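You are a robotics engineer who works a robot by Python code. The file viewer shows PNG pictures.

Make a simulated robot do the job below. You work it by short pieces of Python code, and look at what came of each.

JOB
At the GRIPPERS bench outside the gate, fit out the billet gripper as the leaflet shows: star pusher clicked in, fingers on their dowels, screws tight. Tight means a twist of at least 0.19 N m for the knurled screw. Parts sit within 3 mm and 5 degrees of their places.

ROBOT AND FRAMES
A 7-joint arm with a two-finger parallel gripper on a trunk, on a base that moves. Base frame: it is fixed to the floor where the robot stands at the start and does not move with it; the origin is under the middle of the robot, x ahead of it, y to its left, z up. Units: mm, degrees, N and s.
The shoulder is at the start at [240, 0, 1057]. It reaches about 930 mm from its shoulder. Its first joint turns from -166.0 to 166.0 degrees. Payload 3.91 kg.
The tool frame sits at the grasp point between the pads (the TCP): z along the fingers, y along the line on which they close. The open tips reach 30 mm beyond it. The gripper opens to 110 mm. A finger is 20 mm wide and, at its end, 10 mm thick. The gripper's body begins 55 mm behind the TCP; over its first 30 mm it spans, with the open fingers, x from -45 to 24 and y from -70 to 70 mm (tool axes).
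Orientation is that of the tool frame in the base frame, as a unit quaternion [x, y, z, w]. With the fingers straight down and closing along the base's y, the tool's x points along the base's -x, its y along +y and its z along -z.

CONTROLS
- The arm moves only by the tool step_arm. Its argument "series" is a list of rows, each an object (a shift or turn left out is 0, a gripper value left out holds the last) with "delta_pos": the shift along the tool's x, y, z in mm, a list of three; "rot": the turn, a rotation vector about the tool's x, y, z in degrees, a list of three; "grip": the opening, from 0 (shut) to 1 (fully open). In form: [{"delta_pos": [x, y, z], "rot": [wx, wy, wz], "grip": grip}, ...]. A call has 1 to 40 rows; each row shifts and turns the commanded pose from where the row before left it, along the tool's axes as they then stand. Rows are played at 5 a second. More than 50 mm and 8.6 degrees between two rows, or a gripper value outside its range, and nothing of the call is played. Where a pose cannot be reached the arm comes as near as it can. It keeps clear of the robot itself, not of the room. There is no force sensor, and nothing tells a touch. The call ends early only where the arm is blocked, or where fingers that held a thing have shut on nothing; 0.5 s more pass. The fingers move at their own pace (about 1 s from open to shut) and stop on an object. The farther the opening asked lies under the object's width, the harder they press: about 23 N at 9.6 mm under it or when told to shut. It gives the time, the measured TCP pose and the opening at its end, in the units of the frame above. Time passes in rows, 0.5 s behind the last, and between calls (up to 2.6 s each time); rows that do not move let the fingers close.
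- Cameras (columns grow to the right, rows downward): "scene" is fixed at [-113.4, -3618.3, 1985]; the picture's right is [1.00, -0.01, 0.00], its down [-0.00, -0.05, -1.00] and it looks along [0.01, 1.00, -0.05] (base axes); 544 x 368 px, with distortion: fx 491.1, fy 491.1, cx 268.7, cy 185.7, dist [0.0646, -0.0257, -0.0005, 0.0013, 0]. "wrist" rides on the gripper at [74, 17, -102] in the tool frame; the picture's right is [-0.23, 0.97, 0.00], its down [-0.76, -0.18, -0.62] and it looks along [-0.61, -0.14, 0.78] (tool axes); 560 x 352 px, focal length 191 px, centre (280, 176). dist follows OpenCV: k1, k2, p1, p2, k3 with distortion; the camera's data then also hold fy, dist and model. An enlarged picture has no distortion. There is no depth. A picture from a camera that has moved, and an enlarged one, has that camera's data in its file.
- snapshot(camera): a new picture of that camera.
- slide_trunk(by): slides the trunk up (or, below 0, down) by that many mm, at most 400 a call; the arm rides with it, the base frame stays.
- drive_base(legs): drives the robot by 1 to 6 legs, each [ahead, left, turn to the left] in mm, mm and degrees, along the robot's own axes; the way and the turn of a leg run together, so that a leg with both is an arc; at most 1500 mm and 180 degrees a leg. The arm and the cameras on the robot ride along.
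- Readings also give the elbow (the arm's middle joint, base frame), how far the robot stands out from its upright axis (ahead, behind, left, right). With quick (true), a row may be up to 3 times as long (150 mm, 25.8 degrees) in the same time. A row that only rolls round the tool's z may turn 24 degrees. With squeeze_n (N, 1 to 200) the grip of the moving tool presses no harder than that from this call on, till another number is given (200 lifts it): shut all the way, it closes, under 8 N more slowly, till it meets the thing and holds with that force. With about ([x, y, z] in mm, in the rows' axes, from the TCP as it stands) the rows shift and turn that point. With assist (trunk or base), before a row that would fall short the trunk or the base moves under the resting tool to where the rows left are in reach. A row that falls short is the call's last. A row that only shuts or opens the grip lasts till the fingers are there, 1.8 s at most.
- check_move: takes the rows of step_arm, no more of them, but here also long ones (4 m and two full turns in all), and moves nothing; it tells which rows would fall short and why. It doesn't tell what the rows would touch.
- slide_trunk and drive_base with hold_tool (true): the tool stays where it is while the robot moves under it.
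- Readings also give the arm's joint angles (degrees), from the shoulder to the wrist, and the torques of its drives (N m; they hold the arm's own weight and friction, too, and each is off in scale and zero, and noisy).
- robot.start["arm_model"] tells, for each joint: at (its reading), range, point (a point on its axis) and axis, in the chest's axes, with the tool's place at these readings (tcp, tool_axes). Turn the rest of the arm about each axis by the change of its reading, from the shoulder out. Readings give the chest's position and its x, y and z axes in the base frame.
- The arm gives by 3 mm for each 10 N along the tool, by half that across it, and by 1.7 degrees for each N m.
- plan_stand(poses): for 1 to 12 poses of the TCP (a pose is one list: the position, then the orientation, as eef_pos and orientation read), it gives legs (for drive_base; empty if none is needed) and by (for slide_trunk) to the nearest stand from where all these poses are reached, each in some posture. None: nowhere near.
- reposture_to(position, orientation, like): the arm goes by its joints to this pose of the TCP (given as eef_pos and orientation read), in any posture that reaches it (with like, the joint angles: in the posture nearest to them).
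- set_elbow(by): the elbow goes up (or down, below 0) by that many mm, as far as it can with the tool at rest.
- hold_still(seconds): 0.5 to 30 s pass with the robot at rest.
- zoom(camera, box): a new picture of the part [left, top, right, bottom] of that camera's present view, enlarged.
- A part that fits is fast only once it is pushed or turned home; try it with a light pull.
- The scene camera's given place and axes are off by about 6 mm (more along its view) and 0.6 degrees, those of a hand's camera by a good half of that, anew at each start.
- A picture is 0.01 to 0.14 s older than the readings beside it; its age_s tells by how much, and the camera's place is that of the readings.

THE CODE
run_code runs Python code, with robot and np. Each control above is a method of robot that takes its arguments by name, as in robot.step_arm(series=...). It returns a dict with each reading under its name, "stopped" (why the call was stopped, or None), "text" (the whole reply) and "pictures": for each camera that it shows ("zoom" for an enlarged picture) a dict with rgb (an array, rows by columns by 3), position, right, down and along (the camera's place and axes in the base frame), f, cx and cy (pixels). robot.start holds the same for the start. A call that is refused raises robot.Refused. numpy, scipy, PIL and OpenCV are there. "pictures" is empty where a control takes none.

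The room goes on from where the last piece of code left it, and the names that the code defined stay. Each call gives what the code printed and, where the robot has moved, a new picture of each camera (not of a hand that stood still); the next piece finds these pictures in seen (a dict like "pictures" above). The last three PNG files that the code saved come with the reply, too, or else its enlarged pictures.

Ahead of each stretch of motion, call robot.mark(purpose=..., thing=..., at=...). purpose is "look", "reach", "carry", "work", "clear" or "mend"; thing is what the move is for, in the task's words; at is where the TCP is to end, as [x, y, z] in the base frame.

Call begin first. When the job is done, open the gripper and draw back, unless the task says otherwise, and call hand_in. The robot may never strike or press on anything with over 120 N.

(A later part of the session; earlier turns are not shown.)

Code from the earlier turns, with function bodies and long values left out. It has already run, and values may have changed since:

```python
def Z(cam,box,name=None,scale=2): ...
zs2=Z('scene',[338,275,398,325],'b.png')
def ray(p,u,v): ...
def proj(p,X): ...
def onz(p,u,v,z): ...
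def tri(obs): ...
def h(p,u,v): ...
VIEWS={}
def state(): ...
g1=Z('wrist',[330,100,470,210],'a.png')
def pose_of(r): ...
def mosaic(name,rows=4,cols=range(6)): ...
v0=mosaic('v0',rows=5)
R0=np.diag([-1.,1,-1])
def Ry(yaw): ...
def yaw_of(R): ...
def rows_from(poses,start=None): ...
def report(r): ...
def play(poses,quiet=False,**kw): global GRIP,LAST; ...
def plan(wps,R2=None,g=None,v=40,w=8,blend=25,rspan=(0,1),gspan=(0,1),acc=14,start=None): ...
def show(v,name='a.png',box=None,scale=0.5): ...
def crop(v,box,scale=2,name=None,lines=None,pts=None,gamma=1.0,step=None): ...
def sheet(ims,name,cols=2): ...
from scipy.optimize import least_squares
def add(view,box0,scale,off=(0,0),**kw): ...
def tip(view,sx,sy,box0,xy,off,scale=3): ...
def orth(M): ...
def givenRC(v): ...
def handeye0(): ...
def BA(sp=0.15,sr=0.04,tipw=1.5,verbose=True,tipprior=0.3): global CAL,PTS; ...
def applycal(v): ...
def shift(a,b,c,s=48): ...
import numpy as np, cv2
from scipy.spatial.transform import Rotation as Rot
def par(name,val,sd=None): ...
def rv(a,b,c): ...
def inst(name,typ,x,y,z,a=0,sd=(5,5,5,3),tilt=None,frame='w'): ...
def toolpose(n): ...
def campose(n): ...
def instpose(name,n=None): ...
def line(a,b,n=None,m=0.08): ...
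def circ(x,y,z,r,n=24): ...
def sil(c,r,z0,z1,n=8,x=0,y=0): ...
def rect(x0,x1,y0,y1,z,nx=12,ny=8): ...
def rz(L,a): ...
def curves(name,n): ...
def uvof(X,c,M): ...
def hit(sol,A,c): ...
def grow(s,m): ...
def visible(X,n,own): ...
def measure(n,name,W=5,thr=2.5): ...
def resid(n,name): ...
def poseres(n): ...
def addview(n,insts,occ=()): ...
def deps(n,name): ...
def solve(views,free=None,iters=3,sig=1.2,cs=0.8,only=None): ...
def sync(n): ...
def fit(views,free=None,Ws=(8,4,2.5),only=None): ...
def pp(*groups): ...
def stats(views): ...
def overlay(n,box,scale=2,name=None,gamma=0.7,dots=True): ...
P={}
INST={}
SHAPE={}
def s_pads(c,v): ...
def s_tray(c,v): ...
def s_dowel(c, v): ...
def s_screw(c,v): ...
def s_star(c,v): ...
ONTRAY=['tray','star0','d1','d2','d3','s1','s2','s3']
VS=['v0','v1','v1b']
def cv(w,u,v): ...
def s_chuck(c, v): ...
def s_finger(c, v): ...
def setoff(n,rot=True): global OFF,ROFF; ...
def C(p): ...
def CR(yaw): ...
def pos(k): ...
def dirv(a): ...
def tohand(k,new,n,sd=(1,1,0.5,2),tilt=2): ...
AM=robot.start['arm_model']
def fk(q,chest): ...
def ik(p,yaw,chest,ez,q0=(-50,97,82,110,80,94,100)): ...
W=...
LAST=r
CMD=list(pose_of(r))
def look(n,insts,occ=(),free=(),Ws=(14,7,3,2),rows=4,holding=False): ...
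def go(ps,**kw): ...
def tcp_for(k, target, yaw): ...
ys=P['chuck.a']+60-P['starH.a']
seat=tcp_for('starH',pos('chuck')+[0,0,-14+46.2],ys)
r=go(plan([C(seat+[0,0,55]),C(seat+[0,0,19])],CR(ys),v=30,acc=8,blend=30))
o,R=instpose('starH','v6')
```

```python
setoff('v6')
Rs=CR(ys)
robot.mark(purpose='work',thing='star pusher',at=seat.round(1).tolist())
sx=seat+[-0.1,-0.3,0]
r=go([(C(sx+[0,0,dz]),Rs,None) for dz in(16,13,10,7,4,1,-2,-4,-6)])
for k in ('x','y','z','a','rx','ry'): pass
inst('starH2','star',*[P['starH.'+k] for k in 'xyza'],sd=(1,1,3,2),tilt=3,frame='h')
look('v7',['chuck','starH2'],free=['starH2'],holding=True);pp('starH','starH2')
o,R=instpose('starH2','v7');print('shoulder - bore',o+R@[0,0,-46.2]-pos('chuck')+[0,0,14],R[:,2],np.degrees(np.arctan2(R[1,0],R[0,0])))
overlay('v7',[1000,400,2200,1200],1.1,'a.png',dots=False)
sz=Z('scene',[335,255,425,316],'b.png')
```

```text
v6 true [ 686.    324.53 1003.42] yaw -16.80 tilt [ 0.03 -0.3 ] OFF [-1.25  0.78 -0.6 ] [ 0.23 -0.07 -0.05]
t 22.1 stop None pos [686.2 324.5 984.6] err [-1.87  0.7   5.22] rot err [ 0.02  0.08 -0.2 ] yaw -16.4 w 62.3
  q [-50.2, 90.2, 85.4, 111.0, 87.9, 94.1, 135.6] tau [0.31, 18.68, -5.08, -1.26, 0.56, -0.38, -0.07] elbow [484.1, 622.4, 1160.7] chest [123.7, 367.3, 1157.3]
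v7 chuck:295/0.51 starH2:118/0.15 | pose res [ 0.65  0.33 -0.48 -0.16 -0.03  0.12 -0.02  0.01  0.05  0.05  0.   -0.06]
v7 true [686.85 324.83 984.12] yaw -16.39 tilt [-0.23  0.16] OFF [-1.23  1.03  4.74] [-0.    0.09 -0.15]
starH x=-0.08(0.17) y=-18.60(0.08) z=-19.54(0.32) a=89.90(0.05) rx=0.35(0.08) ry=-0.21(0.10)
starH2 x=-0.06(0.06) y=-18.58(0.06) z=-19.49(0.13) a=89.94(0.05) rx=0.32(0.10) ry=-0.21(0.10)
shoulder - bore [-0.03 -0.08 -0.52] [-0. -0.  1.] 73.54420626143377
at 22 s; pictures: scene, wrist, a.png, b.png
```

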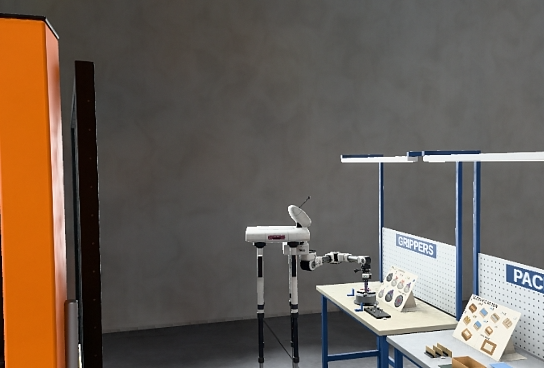

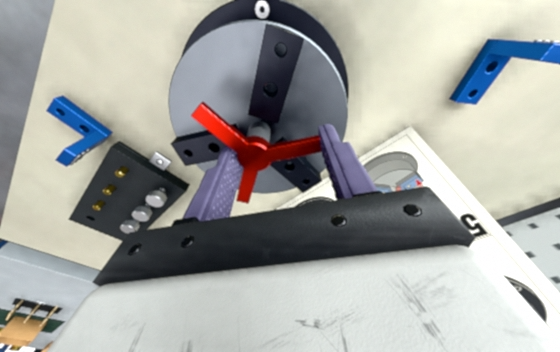

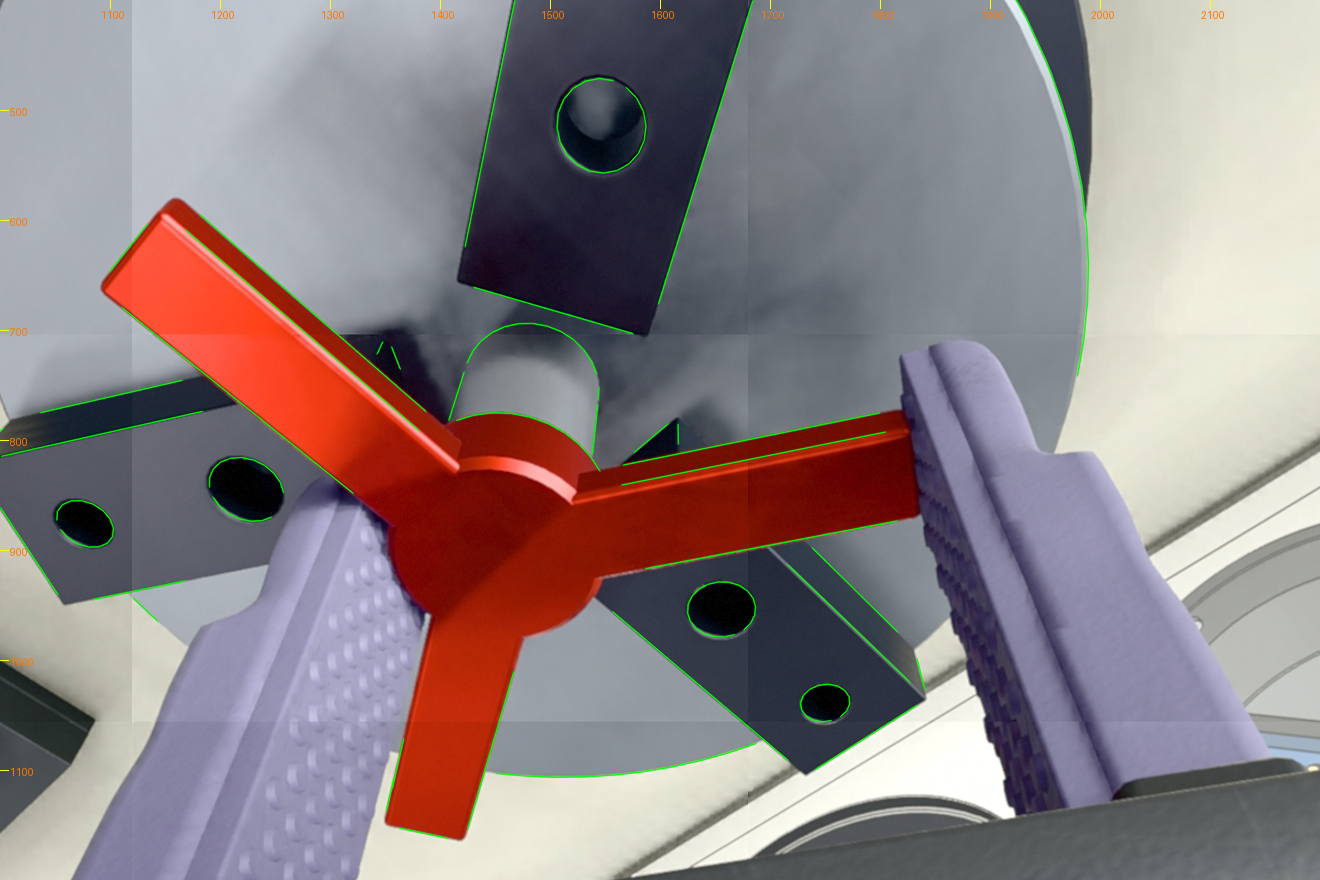

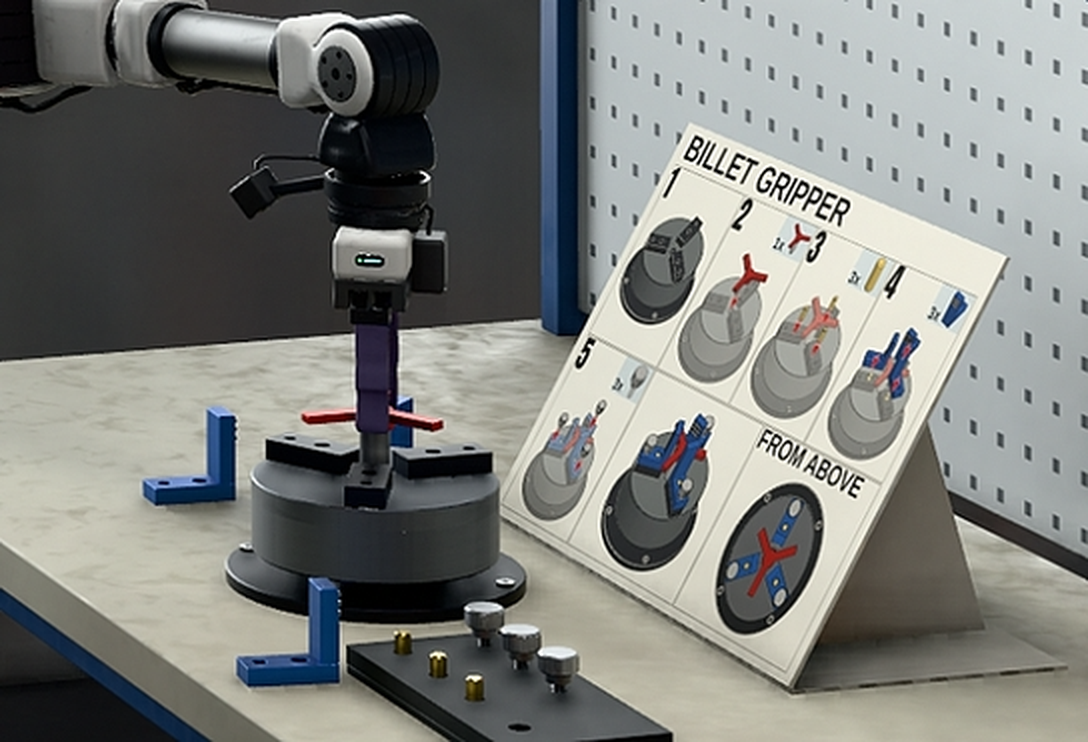

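```python
base=CMD[0].copy()
r=go([(base+[0,0,dz],Rs,None) for dz in(3,6,7.7)])
look('v8',['chuck','starH2'],free=['starH2'],holding=True);pp('starH2')
o,R=instpose('starH2','v8');print('shoulder - bore',o+R@[0,0,-46.2]-pos('chuck')+[0,0,14],R[:,2],np.degrees(np.arctan2(R[1,0],R[0,0])))
```

```text
t 22.9 stop None pos [686.3 324.4 984.6] err [-1.77  0.6  -2.48] rot err [ 0.17  0.29 -0.2 ] yaw -16.4 w 62.3
  q [-50.2, 90.3, 85.3, 111.0, 87.6, 94.3, 135.5] tau [0.99, 26.46, -12.84, -1.73, 0.34, -0.56, 0.0] elbow [482.0, 624.5, 1161.5] chest [126.1, 366.5, 1156.5]
v8 chuck:295/0.48 starH2:117/0.16 | pose res [ 0.66  0.35 -0.44  0.17  0.08 -0.99 -0.04  0.03  0.04  0.1  -0.03 -0.05]
v8 true [686.96 324.75 984.16] yaw -16.40 tilt [-0.11  0.39] OFF [-1.11  0.95 -2.92] [ 0.12  0.32 -0.16]
starH2 x=-0.08(0.06) y=-18.58(0.06) z=-19.49(0.13) a=89.94(0.05) rx=0.30(0.10) ry=-0.42(0.09)
shoulder - bore [-0.03 -0.08 -0.5 ] [-0. -0.  1.] 73.54492475004223
at 23 s; pictures: scene, wrist, 317_zoom.png, 318_zoom.png, 319_zoom.png
```

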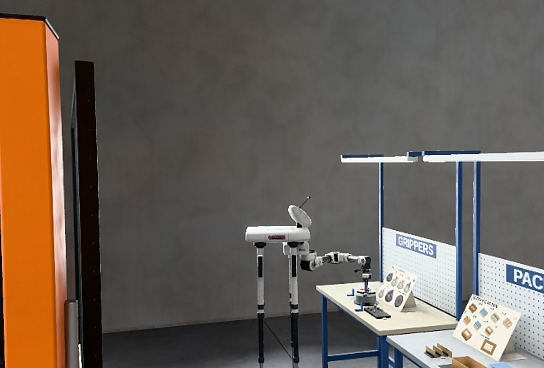

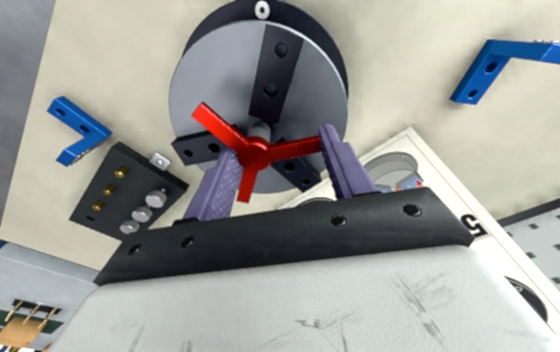

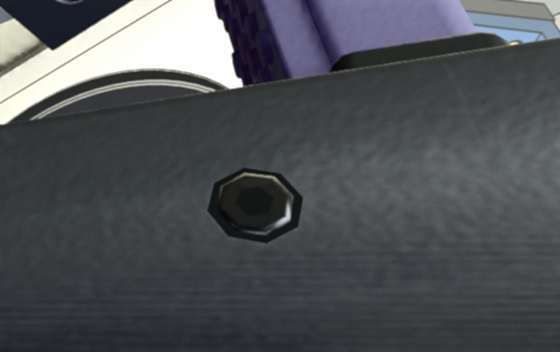

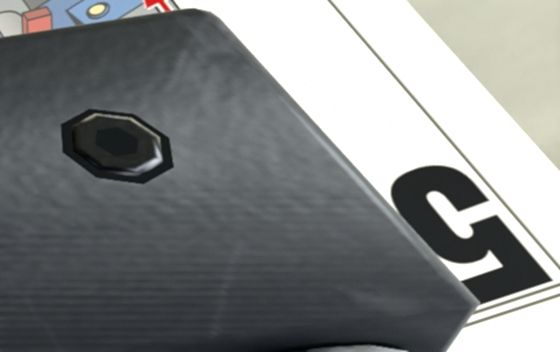

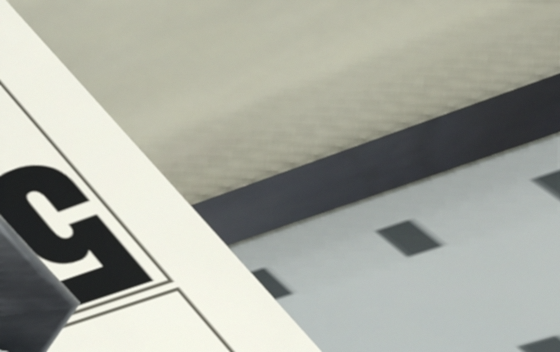

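```python
p0,Rt0=toolpose('v0')
for uv in[(365,140),(425,205),(500,217),(535,240),(620,340),(810,515)]:
    o,d=ray(v0,*cv(g1,*uv));o=Rt0.T@(o-p0);d=Rt0.T@d
    print(uv,[(o+d*(x-o[0])/d[0]-[0,55,0]).round(1) for x in(10,7)])
v6=VIEWS['v6']
a=onz(v6,600+1272/0.6,213/0.6,861.5);b=onz(v6,600+1215/0.6,298/0.6,861.5);print(a,b)
inst('f3','finger',*a,np.degrees(np.arctan2(*(b-a)[1::-1])))
v6['inst']+=['f3','f1']+ONTRAY
for n in('v4','v5'): VIEWS[n]['inst']+=['f3']
fit(['v4','v5','v6'],free=['f3'],only=['f3'])
inst('star','star',0,0,-14+45.8,60,sd=(.3,.3,.5,1),frame='chuck')
fit(VS,Ws=(4,2.5,2));pp('cam','CHUCK','FINGER','chuck','f1','f3',*ONTRAY,'starH');stats(VS)
# scene camera from known points
ch=pos('chuck');ca=P['chuck.a']
def loc(k,p): o,R=instpose(k);return o+R@np.array(p,float)
SP3=[(loc('tray',[-55,-110,0]),(672,617)),(loc('tray',[55,-110,0]),(877,596)),(loc('tray',[-55,110,0]),(479,490)),(pos('d1'),(635,528)),(pos('d3'),(547,474)),(pos('s1'),(738,498)),(pos('s3'),(647,443)),(pos('f1'),(420,507)),(loc('f1',[26,0,0]),(372,510)),
(ch+68*dirv(ca+240),(503,292)),(ch+42*dirv(ca+240),(507,279)),(ch+42*dirv(ca),(584,253)),(ch+68*dirv(ca),(628,249)),(ch+42*dirv(ca+120),(450,245)),(ch+68*dirv(ca+120),(410,237))]
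def sccal(z,x):
    R=rv(*x[3:]);d=dict(z);d['position']=z['position']+x[:3]
    for k in('right','down','along'): d[k]=R@z[k]
    return d
s=least_squares(lambda x:np.r_[(proj(sccal(zs2,x),np.array([a for a,b in SP3]))-np.array([h(zs2,*b)[1:] for a,b in SP3])).ravel()/0.4,x[:3]/8],np.zeros(6));SCX=s.x;print(SCX,s.fun*0.4)
zz=Z('scene',[338,280,372,303]);zz=sccal(zz,SCX);crop(zz,[180,110,380,260],6,'a.png')
print(zz['f'])
```

```text
(365, 140) [array([10. ,  9.2, 19.7]), array([ 7. , 11.3, 25.5])]
(425, 205) [array([10. ,  9.2,  4.6]), array([ 7. , 11.4,  9.7])]
(500, 217) [array([10. , 13.9,  0. ]), array([ 7. , 16.3,  4.9])]
(535, 240) [array([10. , 14.7, -4.8]), array([ 7. , 17.1, -0.1])]
(620, 340) [array([ 10. ,  13.7, -20.7]), array([  7. ,  16.1, -16.8])]
(810, 515) [array([ 10. ,  14.5, -41.7]), array([  7. ,  16.9, -38.9])]
[758.91 533.32 861.5 ] [779.3 517.7 861.5]
cam x=72.36(0.17) y=18.58(0.08) z=-100.84(0.31) rx=0.03(0.02) ry=0.07(0.02) rz=0.06(0.03) f=-0.02(0.03)
CHUCK r0=18.14(0.02) r1=78.78(0.05) w=12.83(0.01) hj=13.96(0.10) rd=41.94(0.03) rs=67.86(0.05) R=80.94(0.05) hb=76.27(0.26) Rb=97.87(0.15) hd=5.33(0.02) hs=4.09(0.02) hc=7.22(0.03) ce=0.35(0.10) cd=0.21(0.10) cr=1.21(0.07)
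FINGER x0=-22.02(0.05) x1=36.83(0.05) xu=-10.74(0.05) w=12.84(0.03) t=11.62(0.18) hu=47.38(0.19) ds=25.90(0.06) hd=5.48(0.03) hs=4.56(0.03) ce=0.24(0.17) cd=0.16(0.17)
chuck x=681.49(0.23) y=306.86(0.19) z=933.44(0.37) a=13.62(0.03)
f1 x=590.35(0.22) y=96.26(0.19) z=861.16(0.39) a=186.03(0.08)
f3 x=758.39(0.32) y=532.87(0.32) z=862.20(0.46) a=-36.40(0.10)
tray x=701.38(0.22) y=13.32(0.19) z=866.94(0.35) a=13.66(0.03)
d1 x=677.71(0.22) y=-7.97(0.19) z=880.26(0.36)
d2 x=665.84(0.22) y=40.67(0.18) z=880.28(0.35)
d3 x=654.06(0.22) y=89.27(0.18) z=880.34(0.35)
s1 x=732.09(0.22) y=5.23(0.19) z=891.30(0.35)
s2 x=720.27(0.22) y=53.85(0.18) z=891.33(0.35)
s3 x=708.45(0.22) y=102.46(0.18) z=891.37(0.35)
starH x=-0.08(0.17) y=-18.60(0.07) z=-19.51(0.31) a=89.91(0.04) rx=0.37(0.06) ry=-0.19(0.07)
v0 tray:82/0.20 star0:132/0.45 d1:36/0.58 d2:21/0.62 s1:61/0.25 s2:53/0.25 pads:47/0.22 chuck:394/0.34 f1:141/0.26 | pose res [-0.48  0.55 -0.72  0.05 -0.85  0.39 -0.04  0.01  0.03  0.03  0.02 -0.08]
v1 tray:123/0.08 star0:118/0.39 d1:36/0.21 d2:36/0.21 d3:36/0.16 s1:37/0.29 s2:60/0.20 s3:56/0.21 pads:49/0.19 | pose res [ 0.03  0.39  0.46 -0.04  0.21 -0.41  0.01  0.02 -0.02 -0.   -0.03  0.05]
v1b tray:120/0.08 star0:120/0.36 d1:35/0.19 d2:35/0.18 d3:36/0.18 s1:42/0.26 s2:61/0.21 s3:58/0.28 pads:49/0.19 | pose res [-0.01  0.43  0.44  1.1   0.63  0.19  0.03 -0.02 -0.04  0.02 -0.05 -0.01]
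v2 tray:76/0.35 star0:125/0.25 d1:33/0.54 d2:36/0.18 s1:2/1.19 s2:63/0.37 s3:51/0.49 pads:49/0.22 | pose res [ 0.21 -0.76 -0.49 -0.21 -0.48  0.06  0.06 -0.02 -0.1  -0.03  0.05  0.08]
v3 tray:75/0.37 d1:33/0.54 d2:36/0.17 s1:34/0.20 s2:62/0.36 s3:58/0.54 starH:106/0.30 | pose res [ 0.33 -1.23 -0.2  -0.22  0.57 -0.48 -0.01 -0.06 -0.04 -0.02  0.1   0.  ]
v4 tray:87/0.10 d1:35/0.10 d2:35/0.31 d3:36/0.22 s1:65/0.19 s2:61/0.32 s3:47/0.41 starH:118/0.16 chuck:338/0.44 f1:136/0.45 f3:81/0.22 | pose res [-0.51 -0.19  0.39 -0.2  -0.25  0.51 -0.03  0.01  0.08 -0.01 -0.02  0.07]
v5 tray:87/0.10 d1:35/0.17 d2:35/0.35 d3:36/0.31 s1:64/0.24 s2:61/0.34 s3:44/0.41 chuck:320/0.44 f1:132/0.46 starH:117/0.18 f3:77/0.27 | pose res [-0.36  0.91 -0.14  0.27 -0.05 -0.1   0.14 -0.   -0.01 -0.13 -0.03 -0.07]
v6 chuck:287/0.34 starH:118/0.22 f3:123/0.22 f1:132/0.37 tray:119/0.11 d1:36/0.28 d2:32/0.26 d3:35/0.23 s1:59/0.13 s2:65/0.23 s3:64/0.27 | pose res [-0.58 -0.41  0.35 -0.57  0.29  0.07 -0.07  0.03  0.01  0.02 -0.03  0.05]
v7 chuck:297/0.40 starH2:118/0.22 | pose res [ 0.57  0.13 -0.17 -0.14 -0.09  0.44 -0.03 -0.    0.03  0.04  0.01 -0.05]
v8 chuck:296/0.42 starH2:117/0.20 | pose res [ 0.59  0.16 -0.13  0.19  0.02 -0.67 -0.05  0.02  0.02  0.08 -0.02 -0.04]
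[-3.1  -3.65  1.95 -0.04  0.81  0.26] [-0.   -0.24  0.25  0.24 -0.5  -0.24 -0.01  0.47  0.11 -0.5  -0.4  -0.19  0.08 -0.15  0.5   0.43 -0.1   0.12 -0.18 -0.22 -0.08 -0.01  0.35  0.01
  0.28  0.18 -0.34  0.15  0.03 -0.04 -0.15 -0.18  0.1 ]
7845.1
at 23 s; pictures: a.png
```

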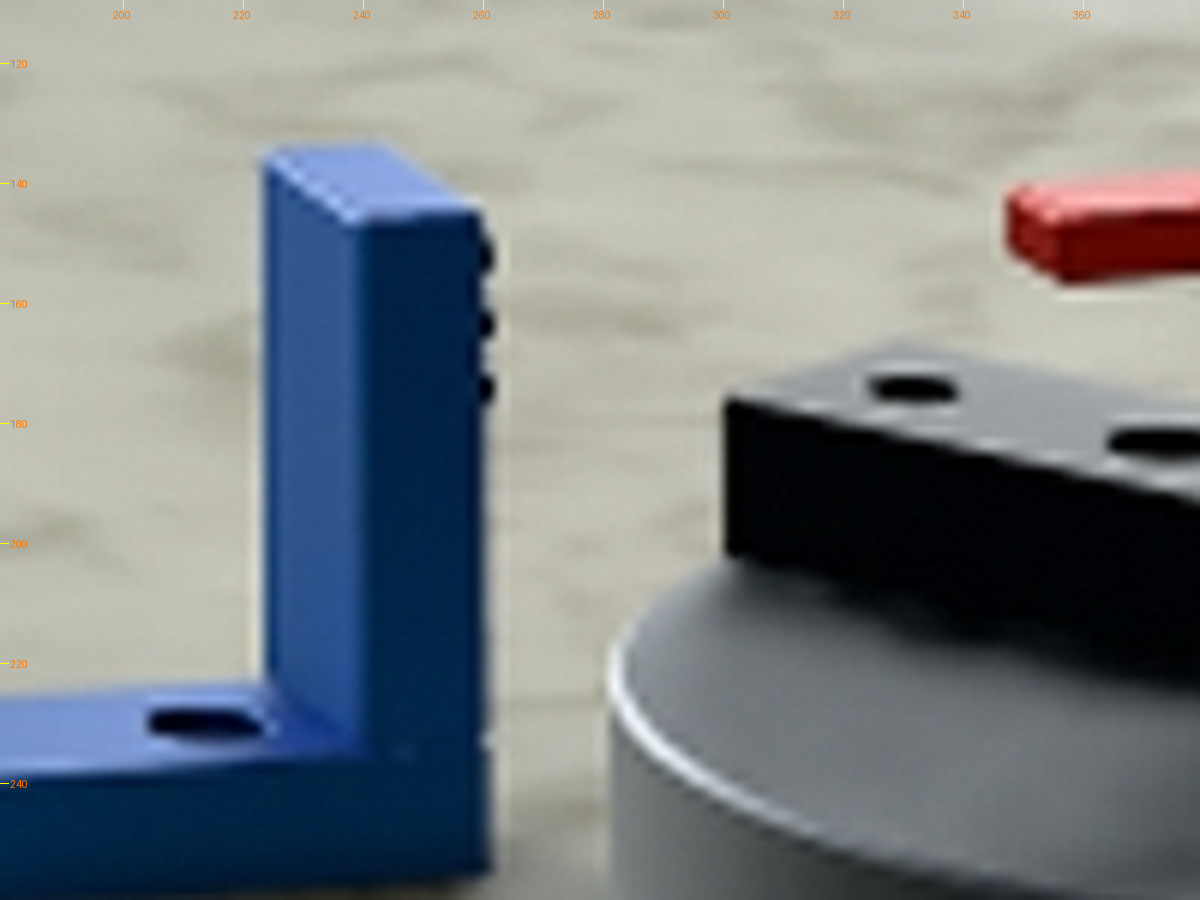

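```python
zc=sccal(zs2,SCX);a=onz(*h(zc,299,289),861.6);b=onz(*h(zc,254,292),861.6);print(a,b)
inst('f2','finger',*a,np.degrees(np.arctan2(*(b-a)[1::-1])),sd=(10,10,1,10));pp('f2')
OFF=np.array([-0.9,0.8,-0.6]);ROFF=rv(0.15,0,-0.05)
robot.mark(purpose='clear',thing='star pusher',at=(seat+[0,0,35]).round(1).tolist())
p=base+[0,0,5.4]
r=go([(p,Rs,None),(p,Rs,76/110)],quiet=True)
g=pos('d3')+[0,0,21]
robot.mark(purpose='reach',thing='dowel',at=g.round(1).tolist())
ps=plan([C(seat+[0,0,45]),C([g[0]+8,g[1]+80,1015]),C(g+[0,0,50]),C(g)],CR(-16.3),g=26/110,gspan=(0.2,1),v=42,acc=9,blend=30)
print(np.array([np.r_[q[0],q[2] or 0] for q in ps]))
r=go(ps)
look('v9',ONTRAY,occ=['f1']);print(g)
overlay('v9',[600,0,3200,1200],0.6,'a.png',dots=False)
```

```text
[601.26 517.48 861.6 ] [574.67 512.65 861.6 ]
f2 x=601.26(0.00) y=517.48(0.00) z=861.60(0.00) a=-169.70(0.00)
[[ 688.03  323.85  993.58    0.  ]
 [ 687.89  323.73 1011.17    0.  ]
 [ 684.98  306.25 1027.49    0.  ]
 [ 679.44  271.63 1025.4     0.24]
 [ 672.99  231.27 1021.56    0.24]
 [ 666.57  190.93 1017.46    0.24]
 [ 661.48  153.23 1002.85    0.24]
 [ 658.2   120.91  977.76    0.24]
 [ 655.71   96.06  953.27    0.24]
 [ 654.96   88.53  928.33    0.24]
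 [ 654.96   88.47  910.73    0.24]
 [ 654.96   88.47  901.94    0.24]]
t 26.6 stop None pos [655.3  88.1 901.8] err [ 0.34 -0.37 -0.14] rot err [0.17 0.11 0.04] yaw -16.2 w 26.0
  q [-17.4, 86.6, 94.5, 100.5, 94.2, 86.1, 113.0] tau [-0.5, 24.59, -9.83, 0.49, 0.05, -0.08, -0.04] elbow [578.8, 443.4, 1134.0] chest [125.9, 366.3, 1157.0]
v9 tray:93/0.27 d1:36/0.31 d3:35/0.34 | pose res [-0.06  0.38 -0.02 -0.59 -0.41 -0.25 -0.08 -0.1  -0.07  0.06  0.1   0.04]
v9 true [655.24  88.48 901.78] yaw -16.29 tilt [-0.06  0.01] OFF [ 0.29  0.01 -0.16] [ 0.09  0.01 -0.04]
[654.06  89.27 901.34]
at 27 s; pictures: scene, wrist, a.png
```

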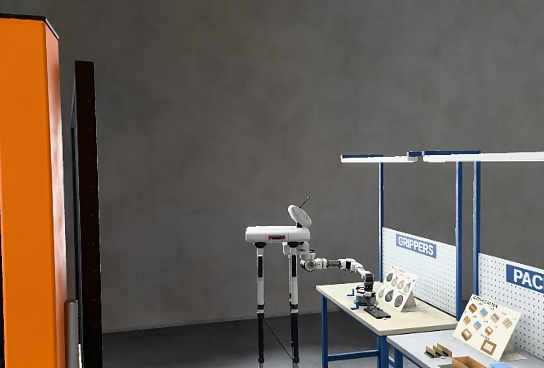

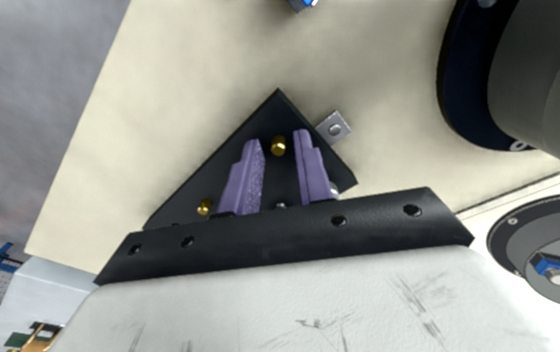

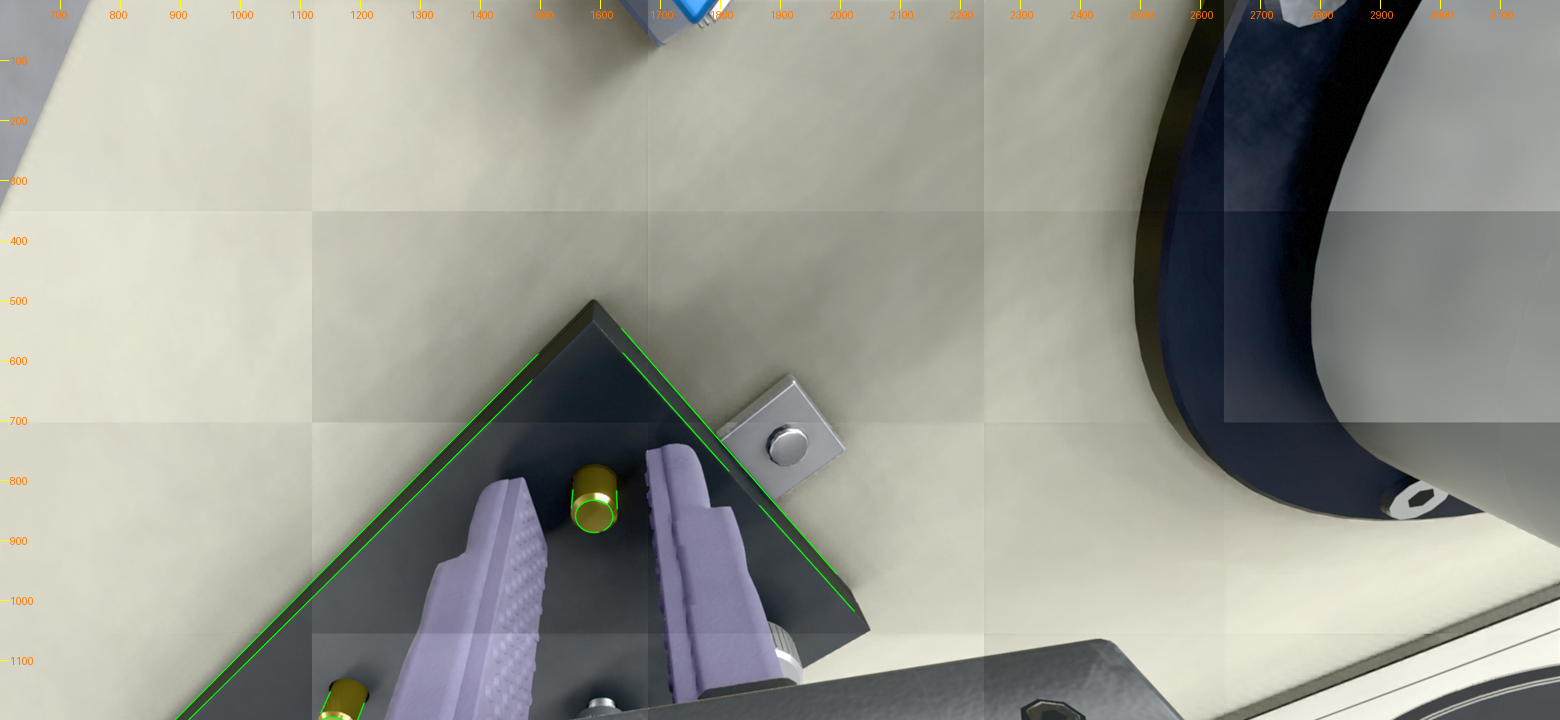

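```python
def s_pads(c,v):
    g=v['grip']/2+P['PADS.g'];w=P['PADS.w'];z=-P['PADS.l'];L=[];S=[]
    for s in(1,-1):
        if v['grip']>45 and not v.get('holding'):
            L+=[line([-w,s*g,z],[w,s*g,z],10,0.15),line([w,s*g,z],[w,s*g,z+45],12),line([-w,s*g,z],[-w,s*(g+3),z],3,0.3)]
        for (t,z0,z1) in((10,z,z+24),(16,z+23,60)):
            S.append(('box',[-w,min(s*g,s*(g+t)),z0],[w,max(s*g,s*(g+t)),z1],0))
    if not L: L=[line([0,0,300],[1,0,300],3)]
    return L,S
SHAPE['pads']=s_pads
Rs=CMD[1]
r=go([(C(g),Rs,0.0),(C(g),Rs,0.0),(C(g),Rs,0.0)])
ONTRAY.remove('d3')
look('v10',ONTRAY,occ=['f1','d3'],holding=True)
tohand('d3','d3H','v10',sd=(1,1,0.2,None),tilt=2)
VIEWS['v10']['occ']=['f1'];VIEWS['v10']['inst'].append('d3H');fit(['v10'],free=['d3H'],only=['d3H']);pp('d3H')
overlay('v10',[1450,700,1750,950],4,'a.png')
```

```text
t 27.3 stop None pos [654.6  89.9 901.8] err [0.83 0.64 0.3 ] rot err [0.04 0.02 0.04] yaw -16.2 w 8.7
  q [-17.6, 86.6, 94.5, 100.8, 94.2, 86.1, 112.9] tau [-0.08, 24.92, -9.47, 0.04, -0.06, -0.02, 0.04] elbow [579.2, 443.8, 1134.0] chest [125.9, 366.3, 1157.0]
v10 tray:96/0.26 d1:35/0.29 d2:15/0.19 s3:22/0.38 | pose res [-0.37 -0.4   0.   -1.46 -0.63  0.01  0.03 -0.04 -0.08 -0.04  0.06  0.04]
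v10 true [654.23  89.5  901.8 ] yaw -16.29 tilt [-0.09 -0.02] OFF [0.46 0.24 0.3 ] [ 0.06 -0.02 -0.04]
d3H x=-0.12(0.00) y=-0.25(0.00) z=-21.46(0.00) rx=0.08(0.00) ry=0.05(0.00)
d3H x=-0.07(0.13) y=-0.13(0.11) z=-21.47(0.20) rx=0.27(1.77) ry=0.80(1.26)
at 27 s; pictures: scene, wrist, a.png
```

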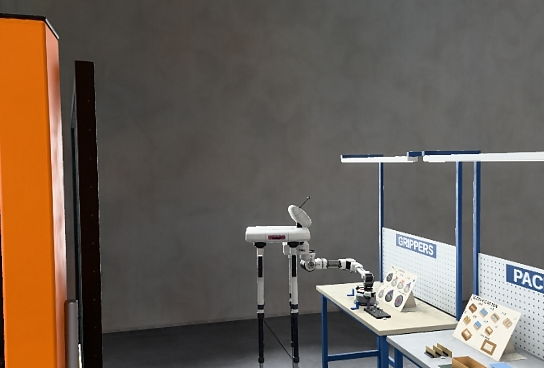

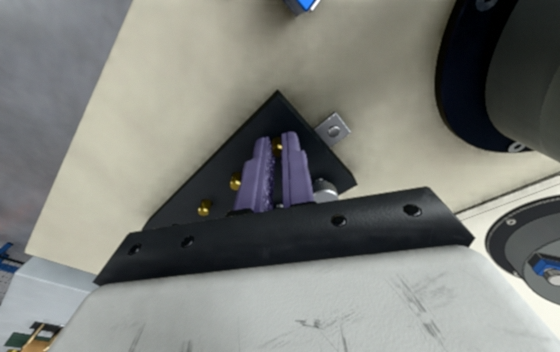

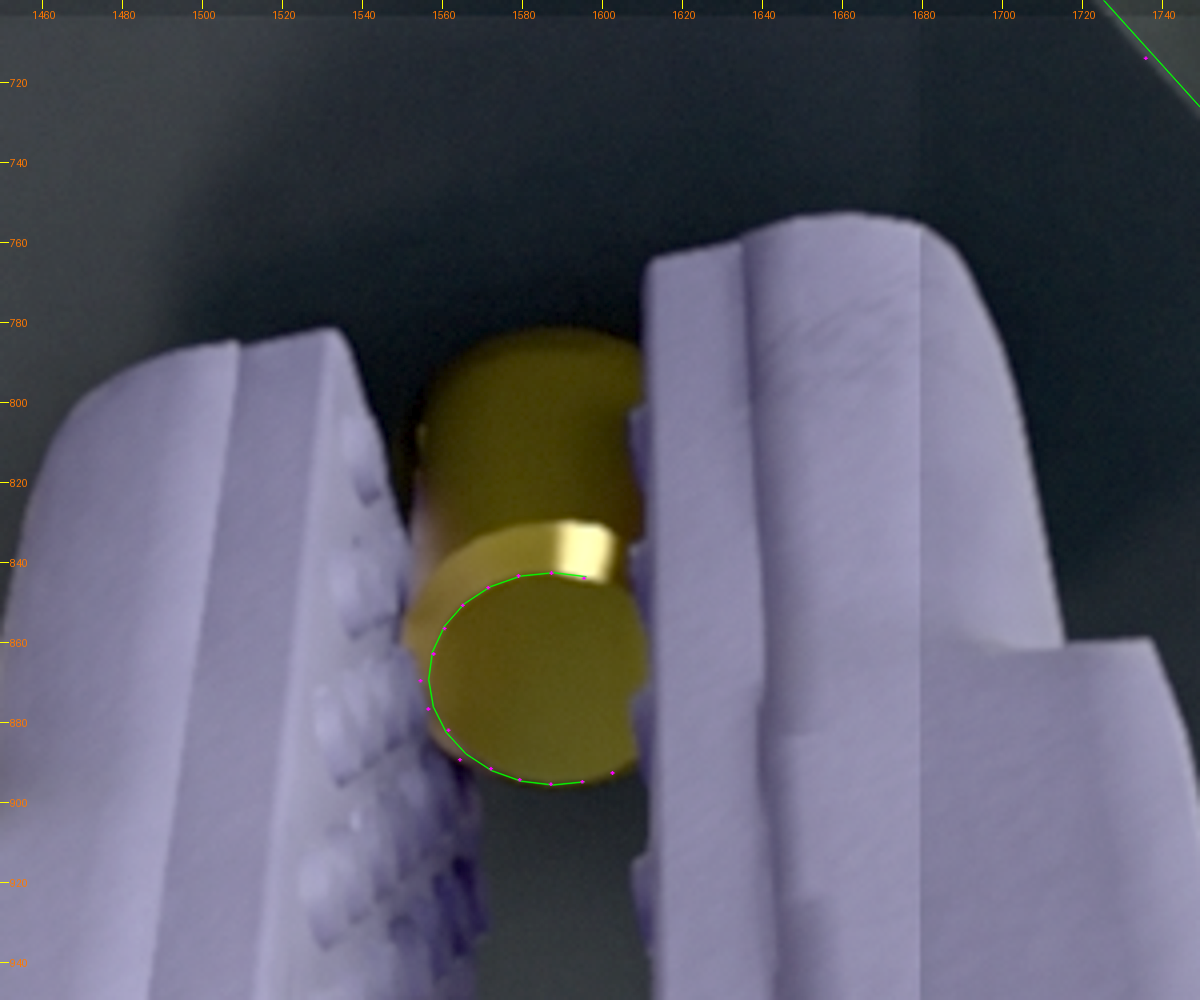

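```python
def sdist(s,A):
    if s[0]=='box':
        B=A@rv(0,0,s[3]);d=np.maximum(np.array(s[1])-B,B-np.array(s[2]))
    else:
        d=np.stack([np.hypot(A[:,0]-s[1],A[:,1]-s[2])-s[3],np.maximum(s[4]-A[:,2],A[:,2]-s[5])],1)
    return np.linalg.norm(np.maximum(d,0),axis=1)+np.minimum(d.max(1),0)
def spts(s,st=4):
    if s[0]=='box':
        ax=[np.linspace(a,b,max(2,int(np.ceil((b-a)/st))+1)) for a,b in zip(s[1],s[2])]
        G=np.stack(np.meshgrid(*ax),-1).reshape(-1,3);on=(np.isclose(G,s[1])|np.isclose(G,s[2])).any(1)
        return G[on]@rv(0,0,s[3]).T
    return np.vstack([circ(s[1],s[2],z,s[3],12) for z in np.linspace(s[4],s[5],4)])
def clearance(ps,scene,held=None,width=None):
    w=width or LAST['grip_width'];prev=(CMD[0],CMD[1]);out=[];gt=w
    hp=[]
    if held:
        o=np.array([P[held+'.'+k] for k in 'xyz']);Rh=rv(0,0,P[held+'.a'])
        hp=[spts(s)@Rh.T+o for s in SHAPE[INST[held][0]](np.array([100,0,100.]),v0)[1]]
    sol=[(k,*instpose(k),SHAPE[INST[k][0]](np.array([100,0,100.]),v0)[1]) for k in scene]
    for p,R,g_ in ps:
        best=(999,'');w0=w
        if not held: w=w+np.clip(gt-w,-22,22)
        if g_ is not None: gt=g_*110
        Hp=np.vstack([spts(s) for s in s_pads(None,dict(grip=max(w,w0),holding=True))[1]]+[spts(('box',[-24,-70,55],[45,70,60],0),8)]+hp)
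        dr=Rot.from_matrix(R@prev[1].T).as_rotvec(degrees=True)
        for t in np.linspace(0,1,9)[1:]:
            X=Hp@(rv(*(dr*t))@prev[1]@R0).T+prev[0]+(p-prev[0])*t+OFF
            for k,o,Ro,S in sol:
                d=min(sdist(s,(X-o)@Ro).min() for s in S)
                if d<best[0]: best=(d,k)
        out.append('%.0f%s'%(best[0],':'+best[1]));prev=(p,R)
    print('clear',' '.join(out));return [float(x.split(':')[0]) for x in out]
par('DOWEL.l',30)
JAW=dict(B=0,C=120,A=240)
def hole(j,which='rd'): return pos('chuck')+P['CHUCK.'+which]*dirv(P['chuck.a']+JAW[j])
SCENE=lambda:ONTRAY+ONCHUCK+LOOSE
ONCHUCK=['chuck','star'];LOOSE=['f1','f2','f3']
OFFT=OFF.copy();OFFC=np.array([-1.1,0.8,-0.5]);OFF=OFFC.copy()
hv=tcp_for('d3H',hole('C')+[0,0,33],-16.3);print(hv)
ps=plan([CMD[0]+[0,0,50],C([hv[0],190,1035]),C([hv[0],hv[1],1040]),C(hv)],CR(-16.3),v=42,acc=8,blend=30)
cl=clearance(ps,SCENE(),'d3H')
robot.mark(purpose='carry',thing='dowel',at=(hv-[0,0,18]).round(1).tolist())
assert min(cl[3:-2])>6
r=go(ps)
look('v11',ONCHUCK+['f3','f1','tray'],occ=['d3H'],holding=True)
overlay('v11',[600,0,3200,1200],0.6,'a.png',dots=False)
crop(VIEWS['v11'],[1450,650,1750,950],4,'c.png',gamma=0.7)
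sz=sccal(Z('scene',[335,255,425,316]),SCX);crop(sz,[110,170,260,280],7,'b.png')
```

```text
[652.66 337.33 987.91]
clear -8:tray -7:tray 9:tray 28:f1 41:f1 63:chuck 52:chuck 36:star 22:star 20:star 21:star 11:chuck 3:chuck
t 30.4 stop None pos [652.8 337.2 989.2] err [-0.96  0.67  0.79] rot err [0.17 0.11 0.04] yaw -16.2 w 8.7
  q [-55.1, 89.9, 84.4, 118.3, 87.4, 94.8, 133.0] tau [-0.49, 21.23, -8.97, -0.52, 0.08, -0.06, 0.07] elbow [463.2, 641.4, 1162.8] chest [125.1, 365.9, 1159.7]
v11 chuck:215/0.49 star:48/0.39 f3:133/0.24 f1:11/0.61 tray:84/0.08 | pose res [-0.06  0.04 -0.2  -0.58  0.23  0.45 -0.09 -0.12 -0.13  0.    0.13  0.01]
v11 true [652.74 337.24 989.  ] yaw -16.34 tilt [-0.07 -0.  ] OFF [-1.02  0.72  0.59] [ 0.08 -0.   -0.09]
at 30 s; pictures: scene, wrist, a.png, c.png, b.png
```

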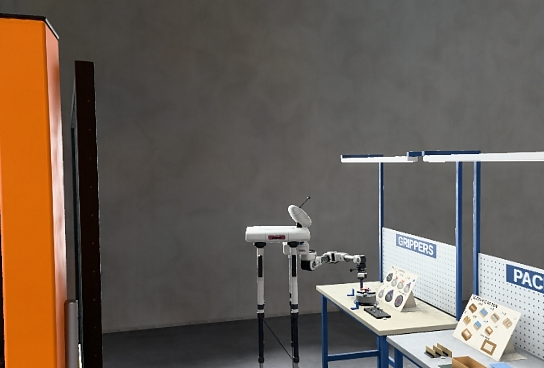

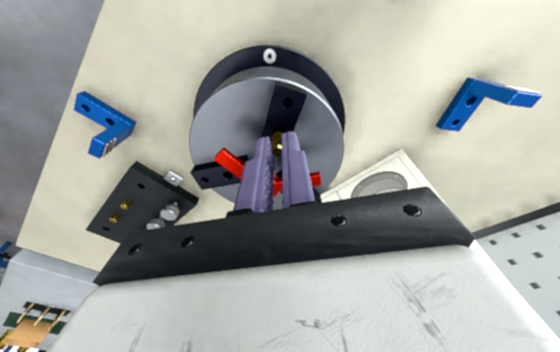

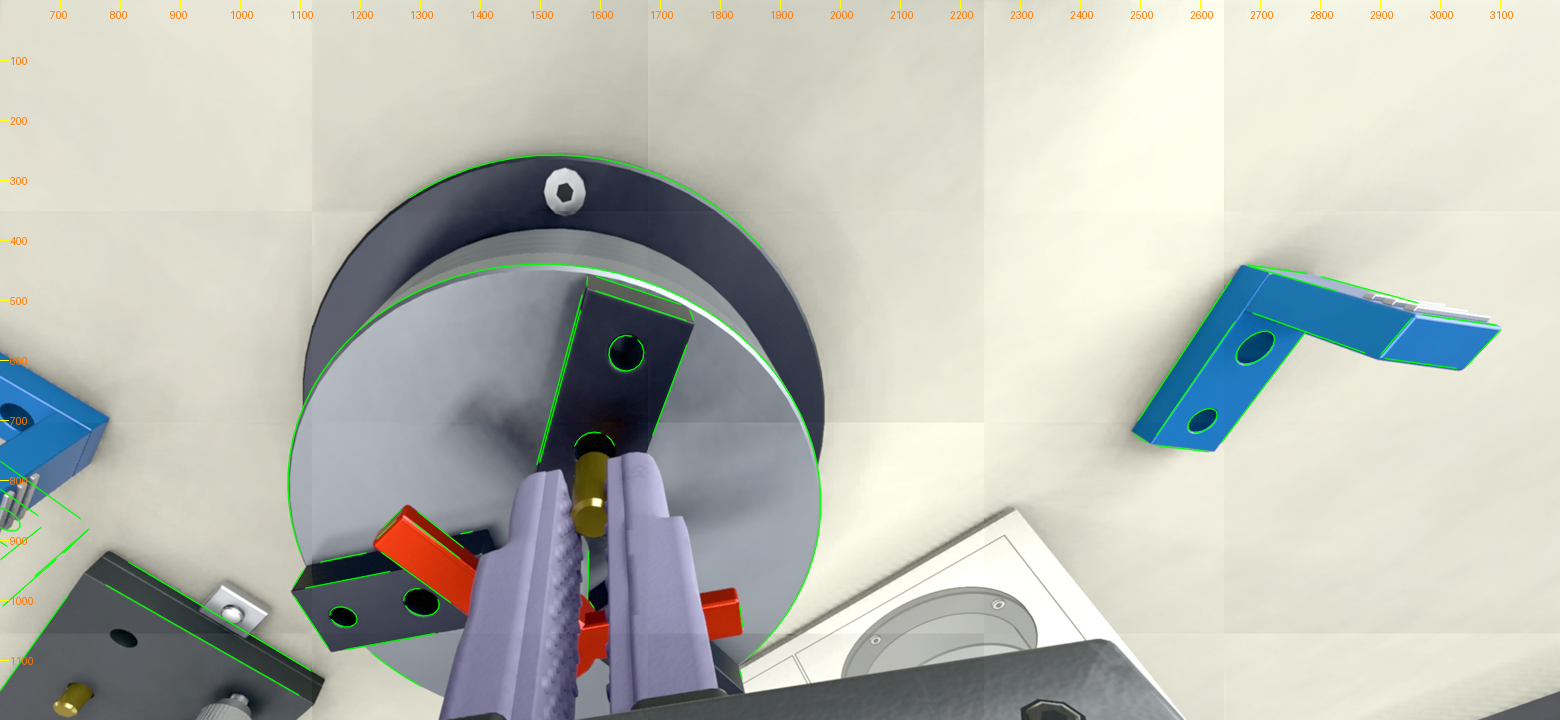

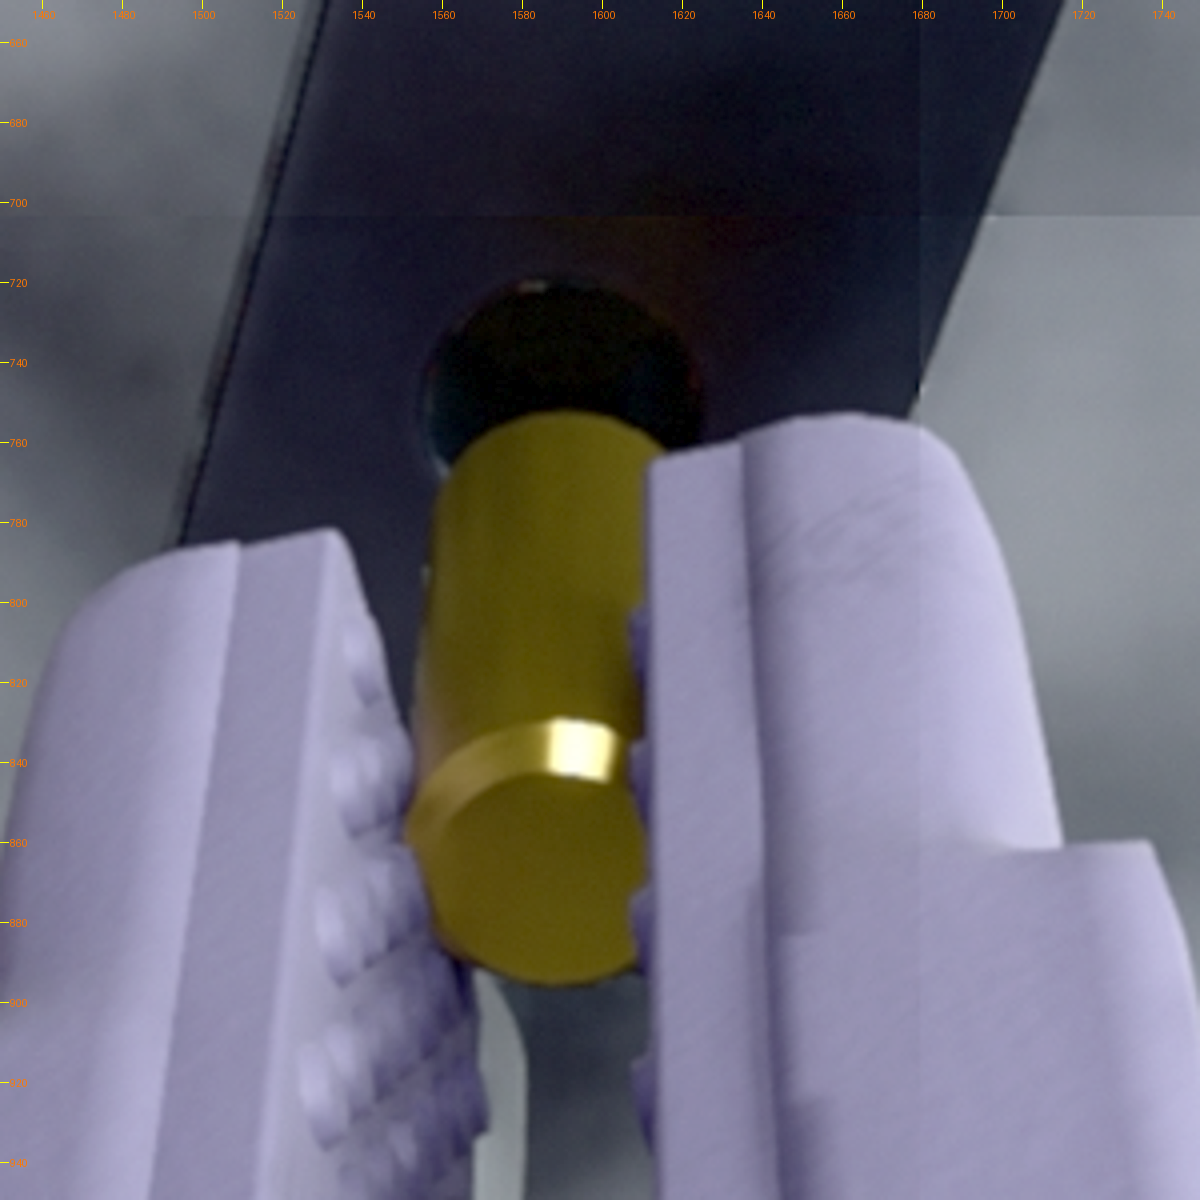

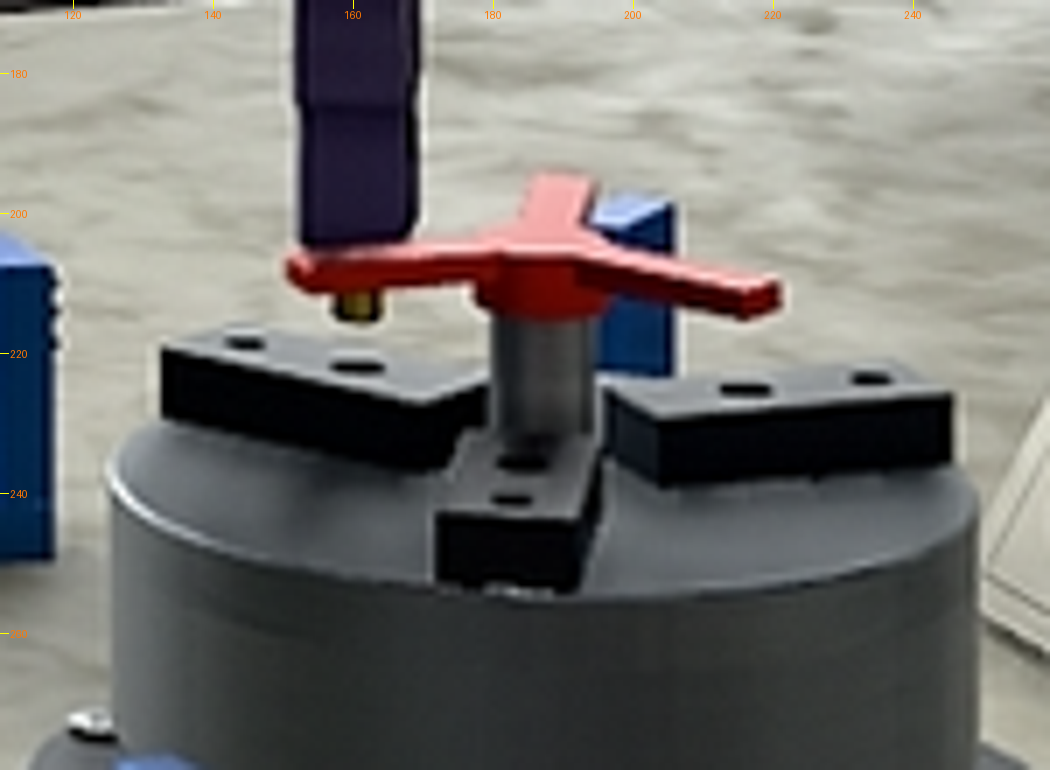

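```python
pp('f1')
ims=[]
for n,box in(('v8',[200,450,900,1100]),('v9',[1400,-200,2100,450]),('v10',[1400,-200,2100,450]),('v11',[300,450,1000,1100])):
    v=VIEWS[n];old=v['inst'];v['inst']=['f1'];oc=v['occ'];v['occ']=[];ims.append(overlay(n,box,1,dots=False));v['inst']=old;v['occ']=oc
sheet(ims,'a.png')
sz=sccal(Z('scene',[338,275,398,325],'b.png'),SCX)
```

```text
f1 x=590.35(0.22) y=96.26(0.19) z=861.16(0.39) a=186.03(0.08)
at 30 s; pictures: a.png, b.png
```

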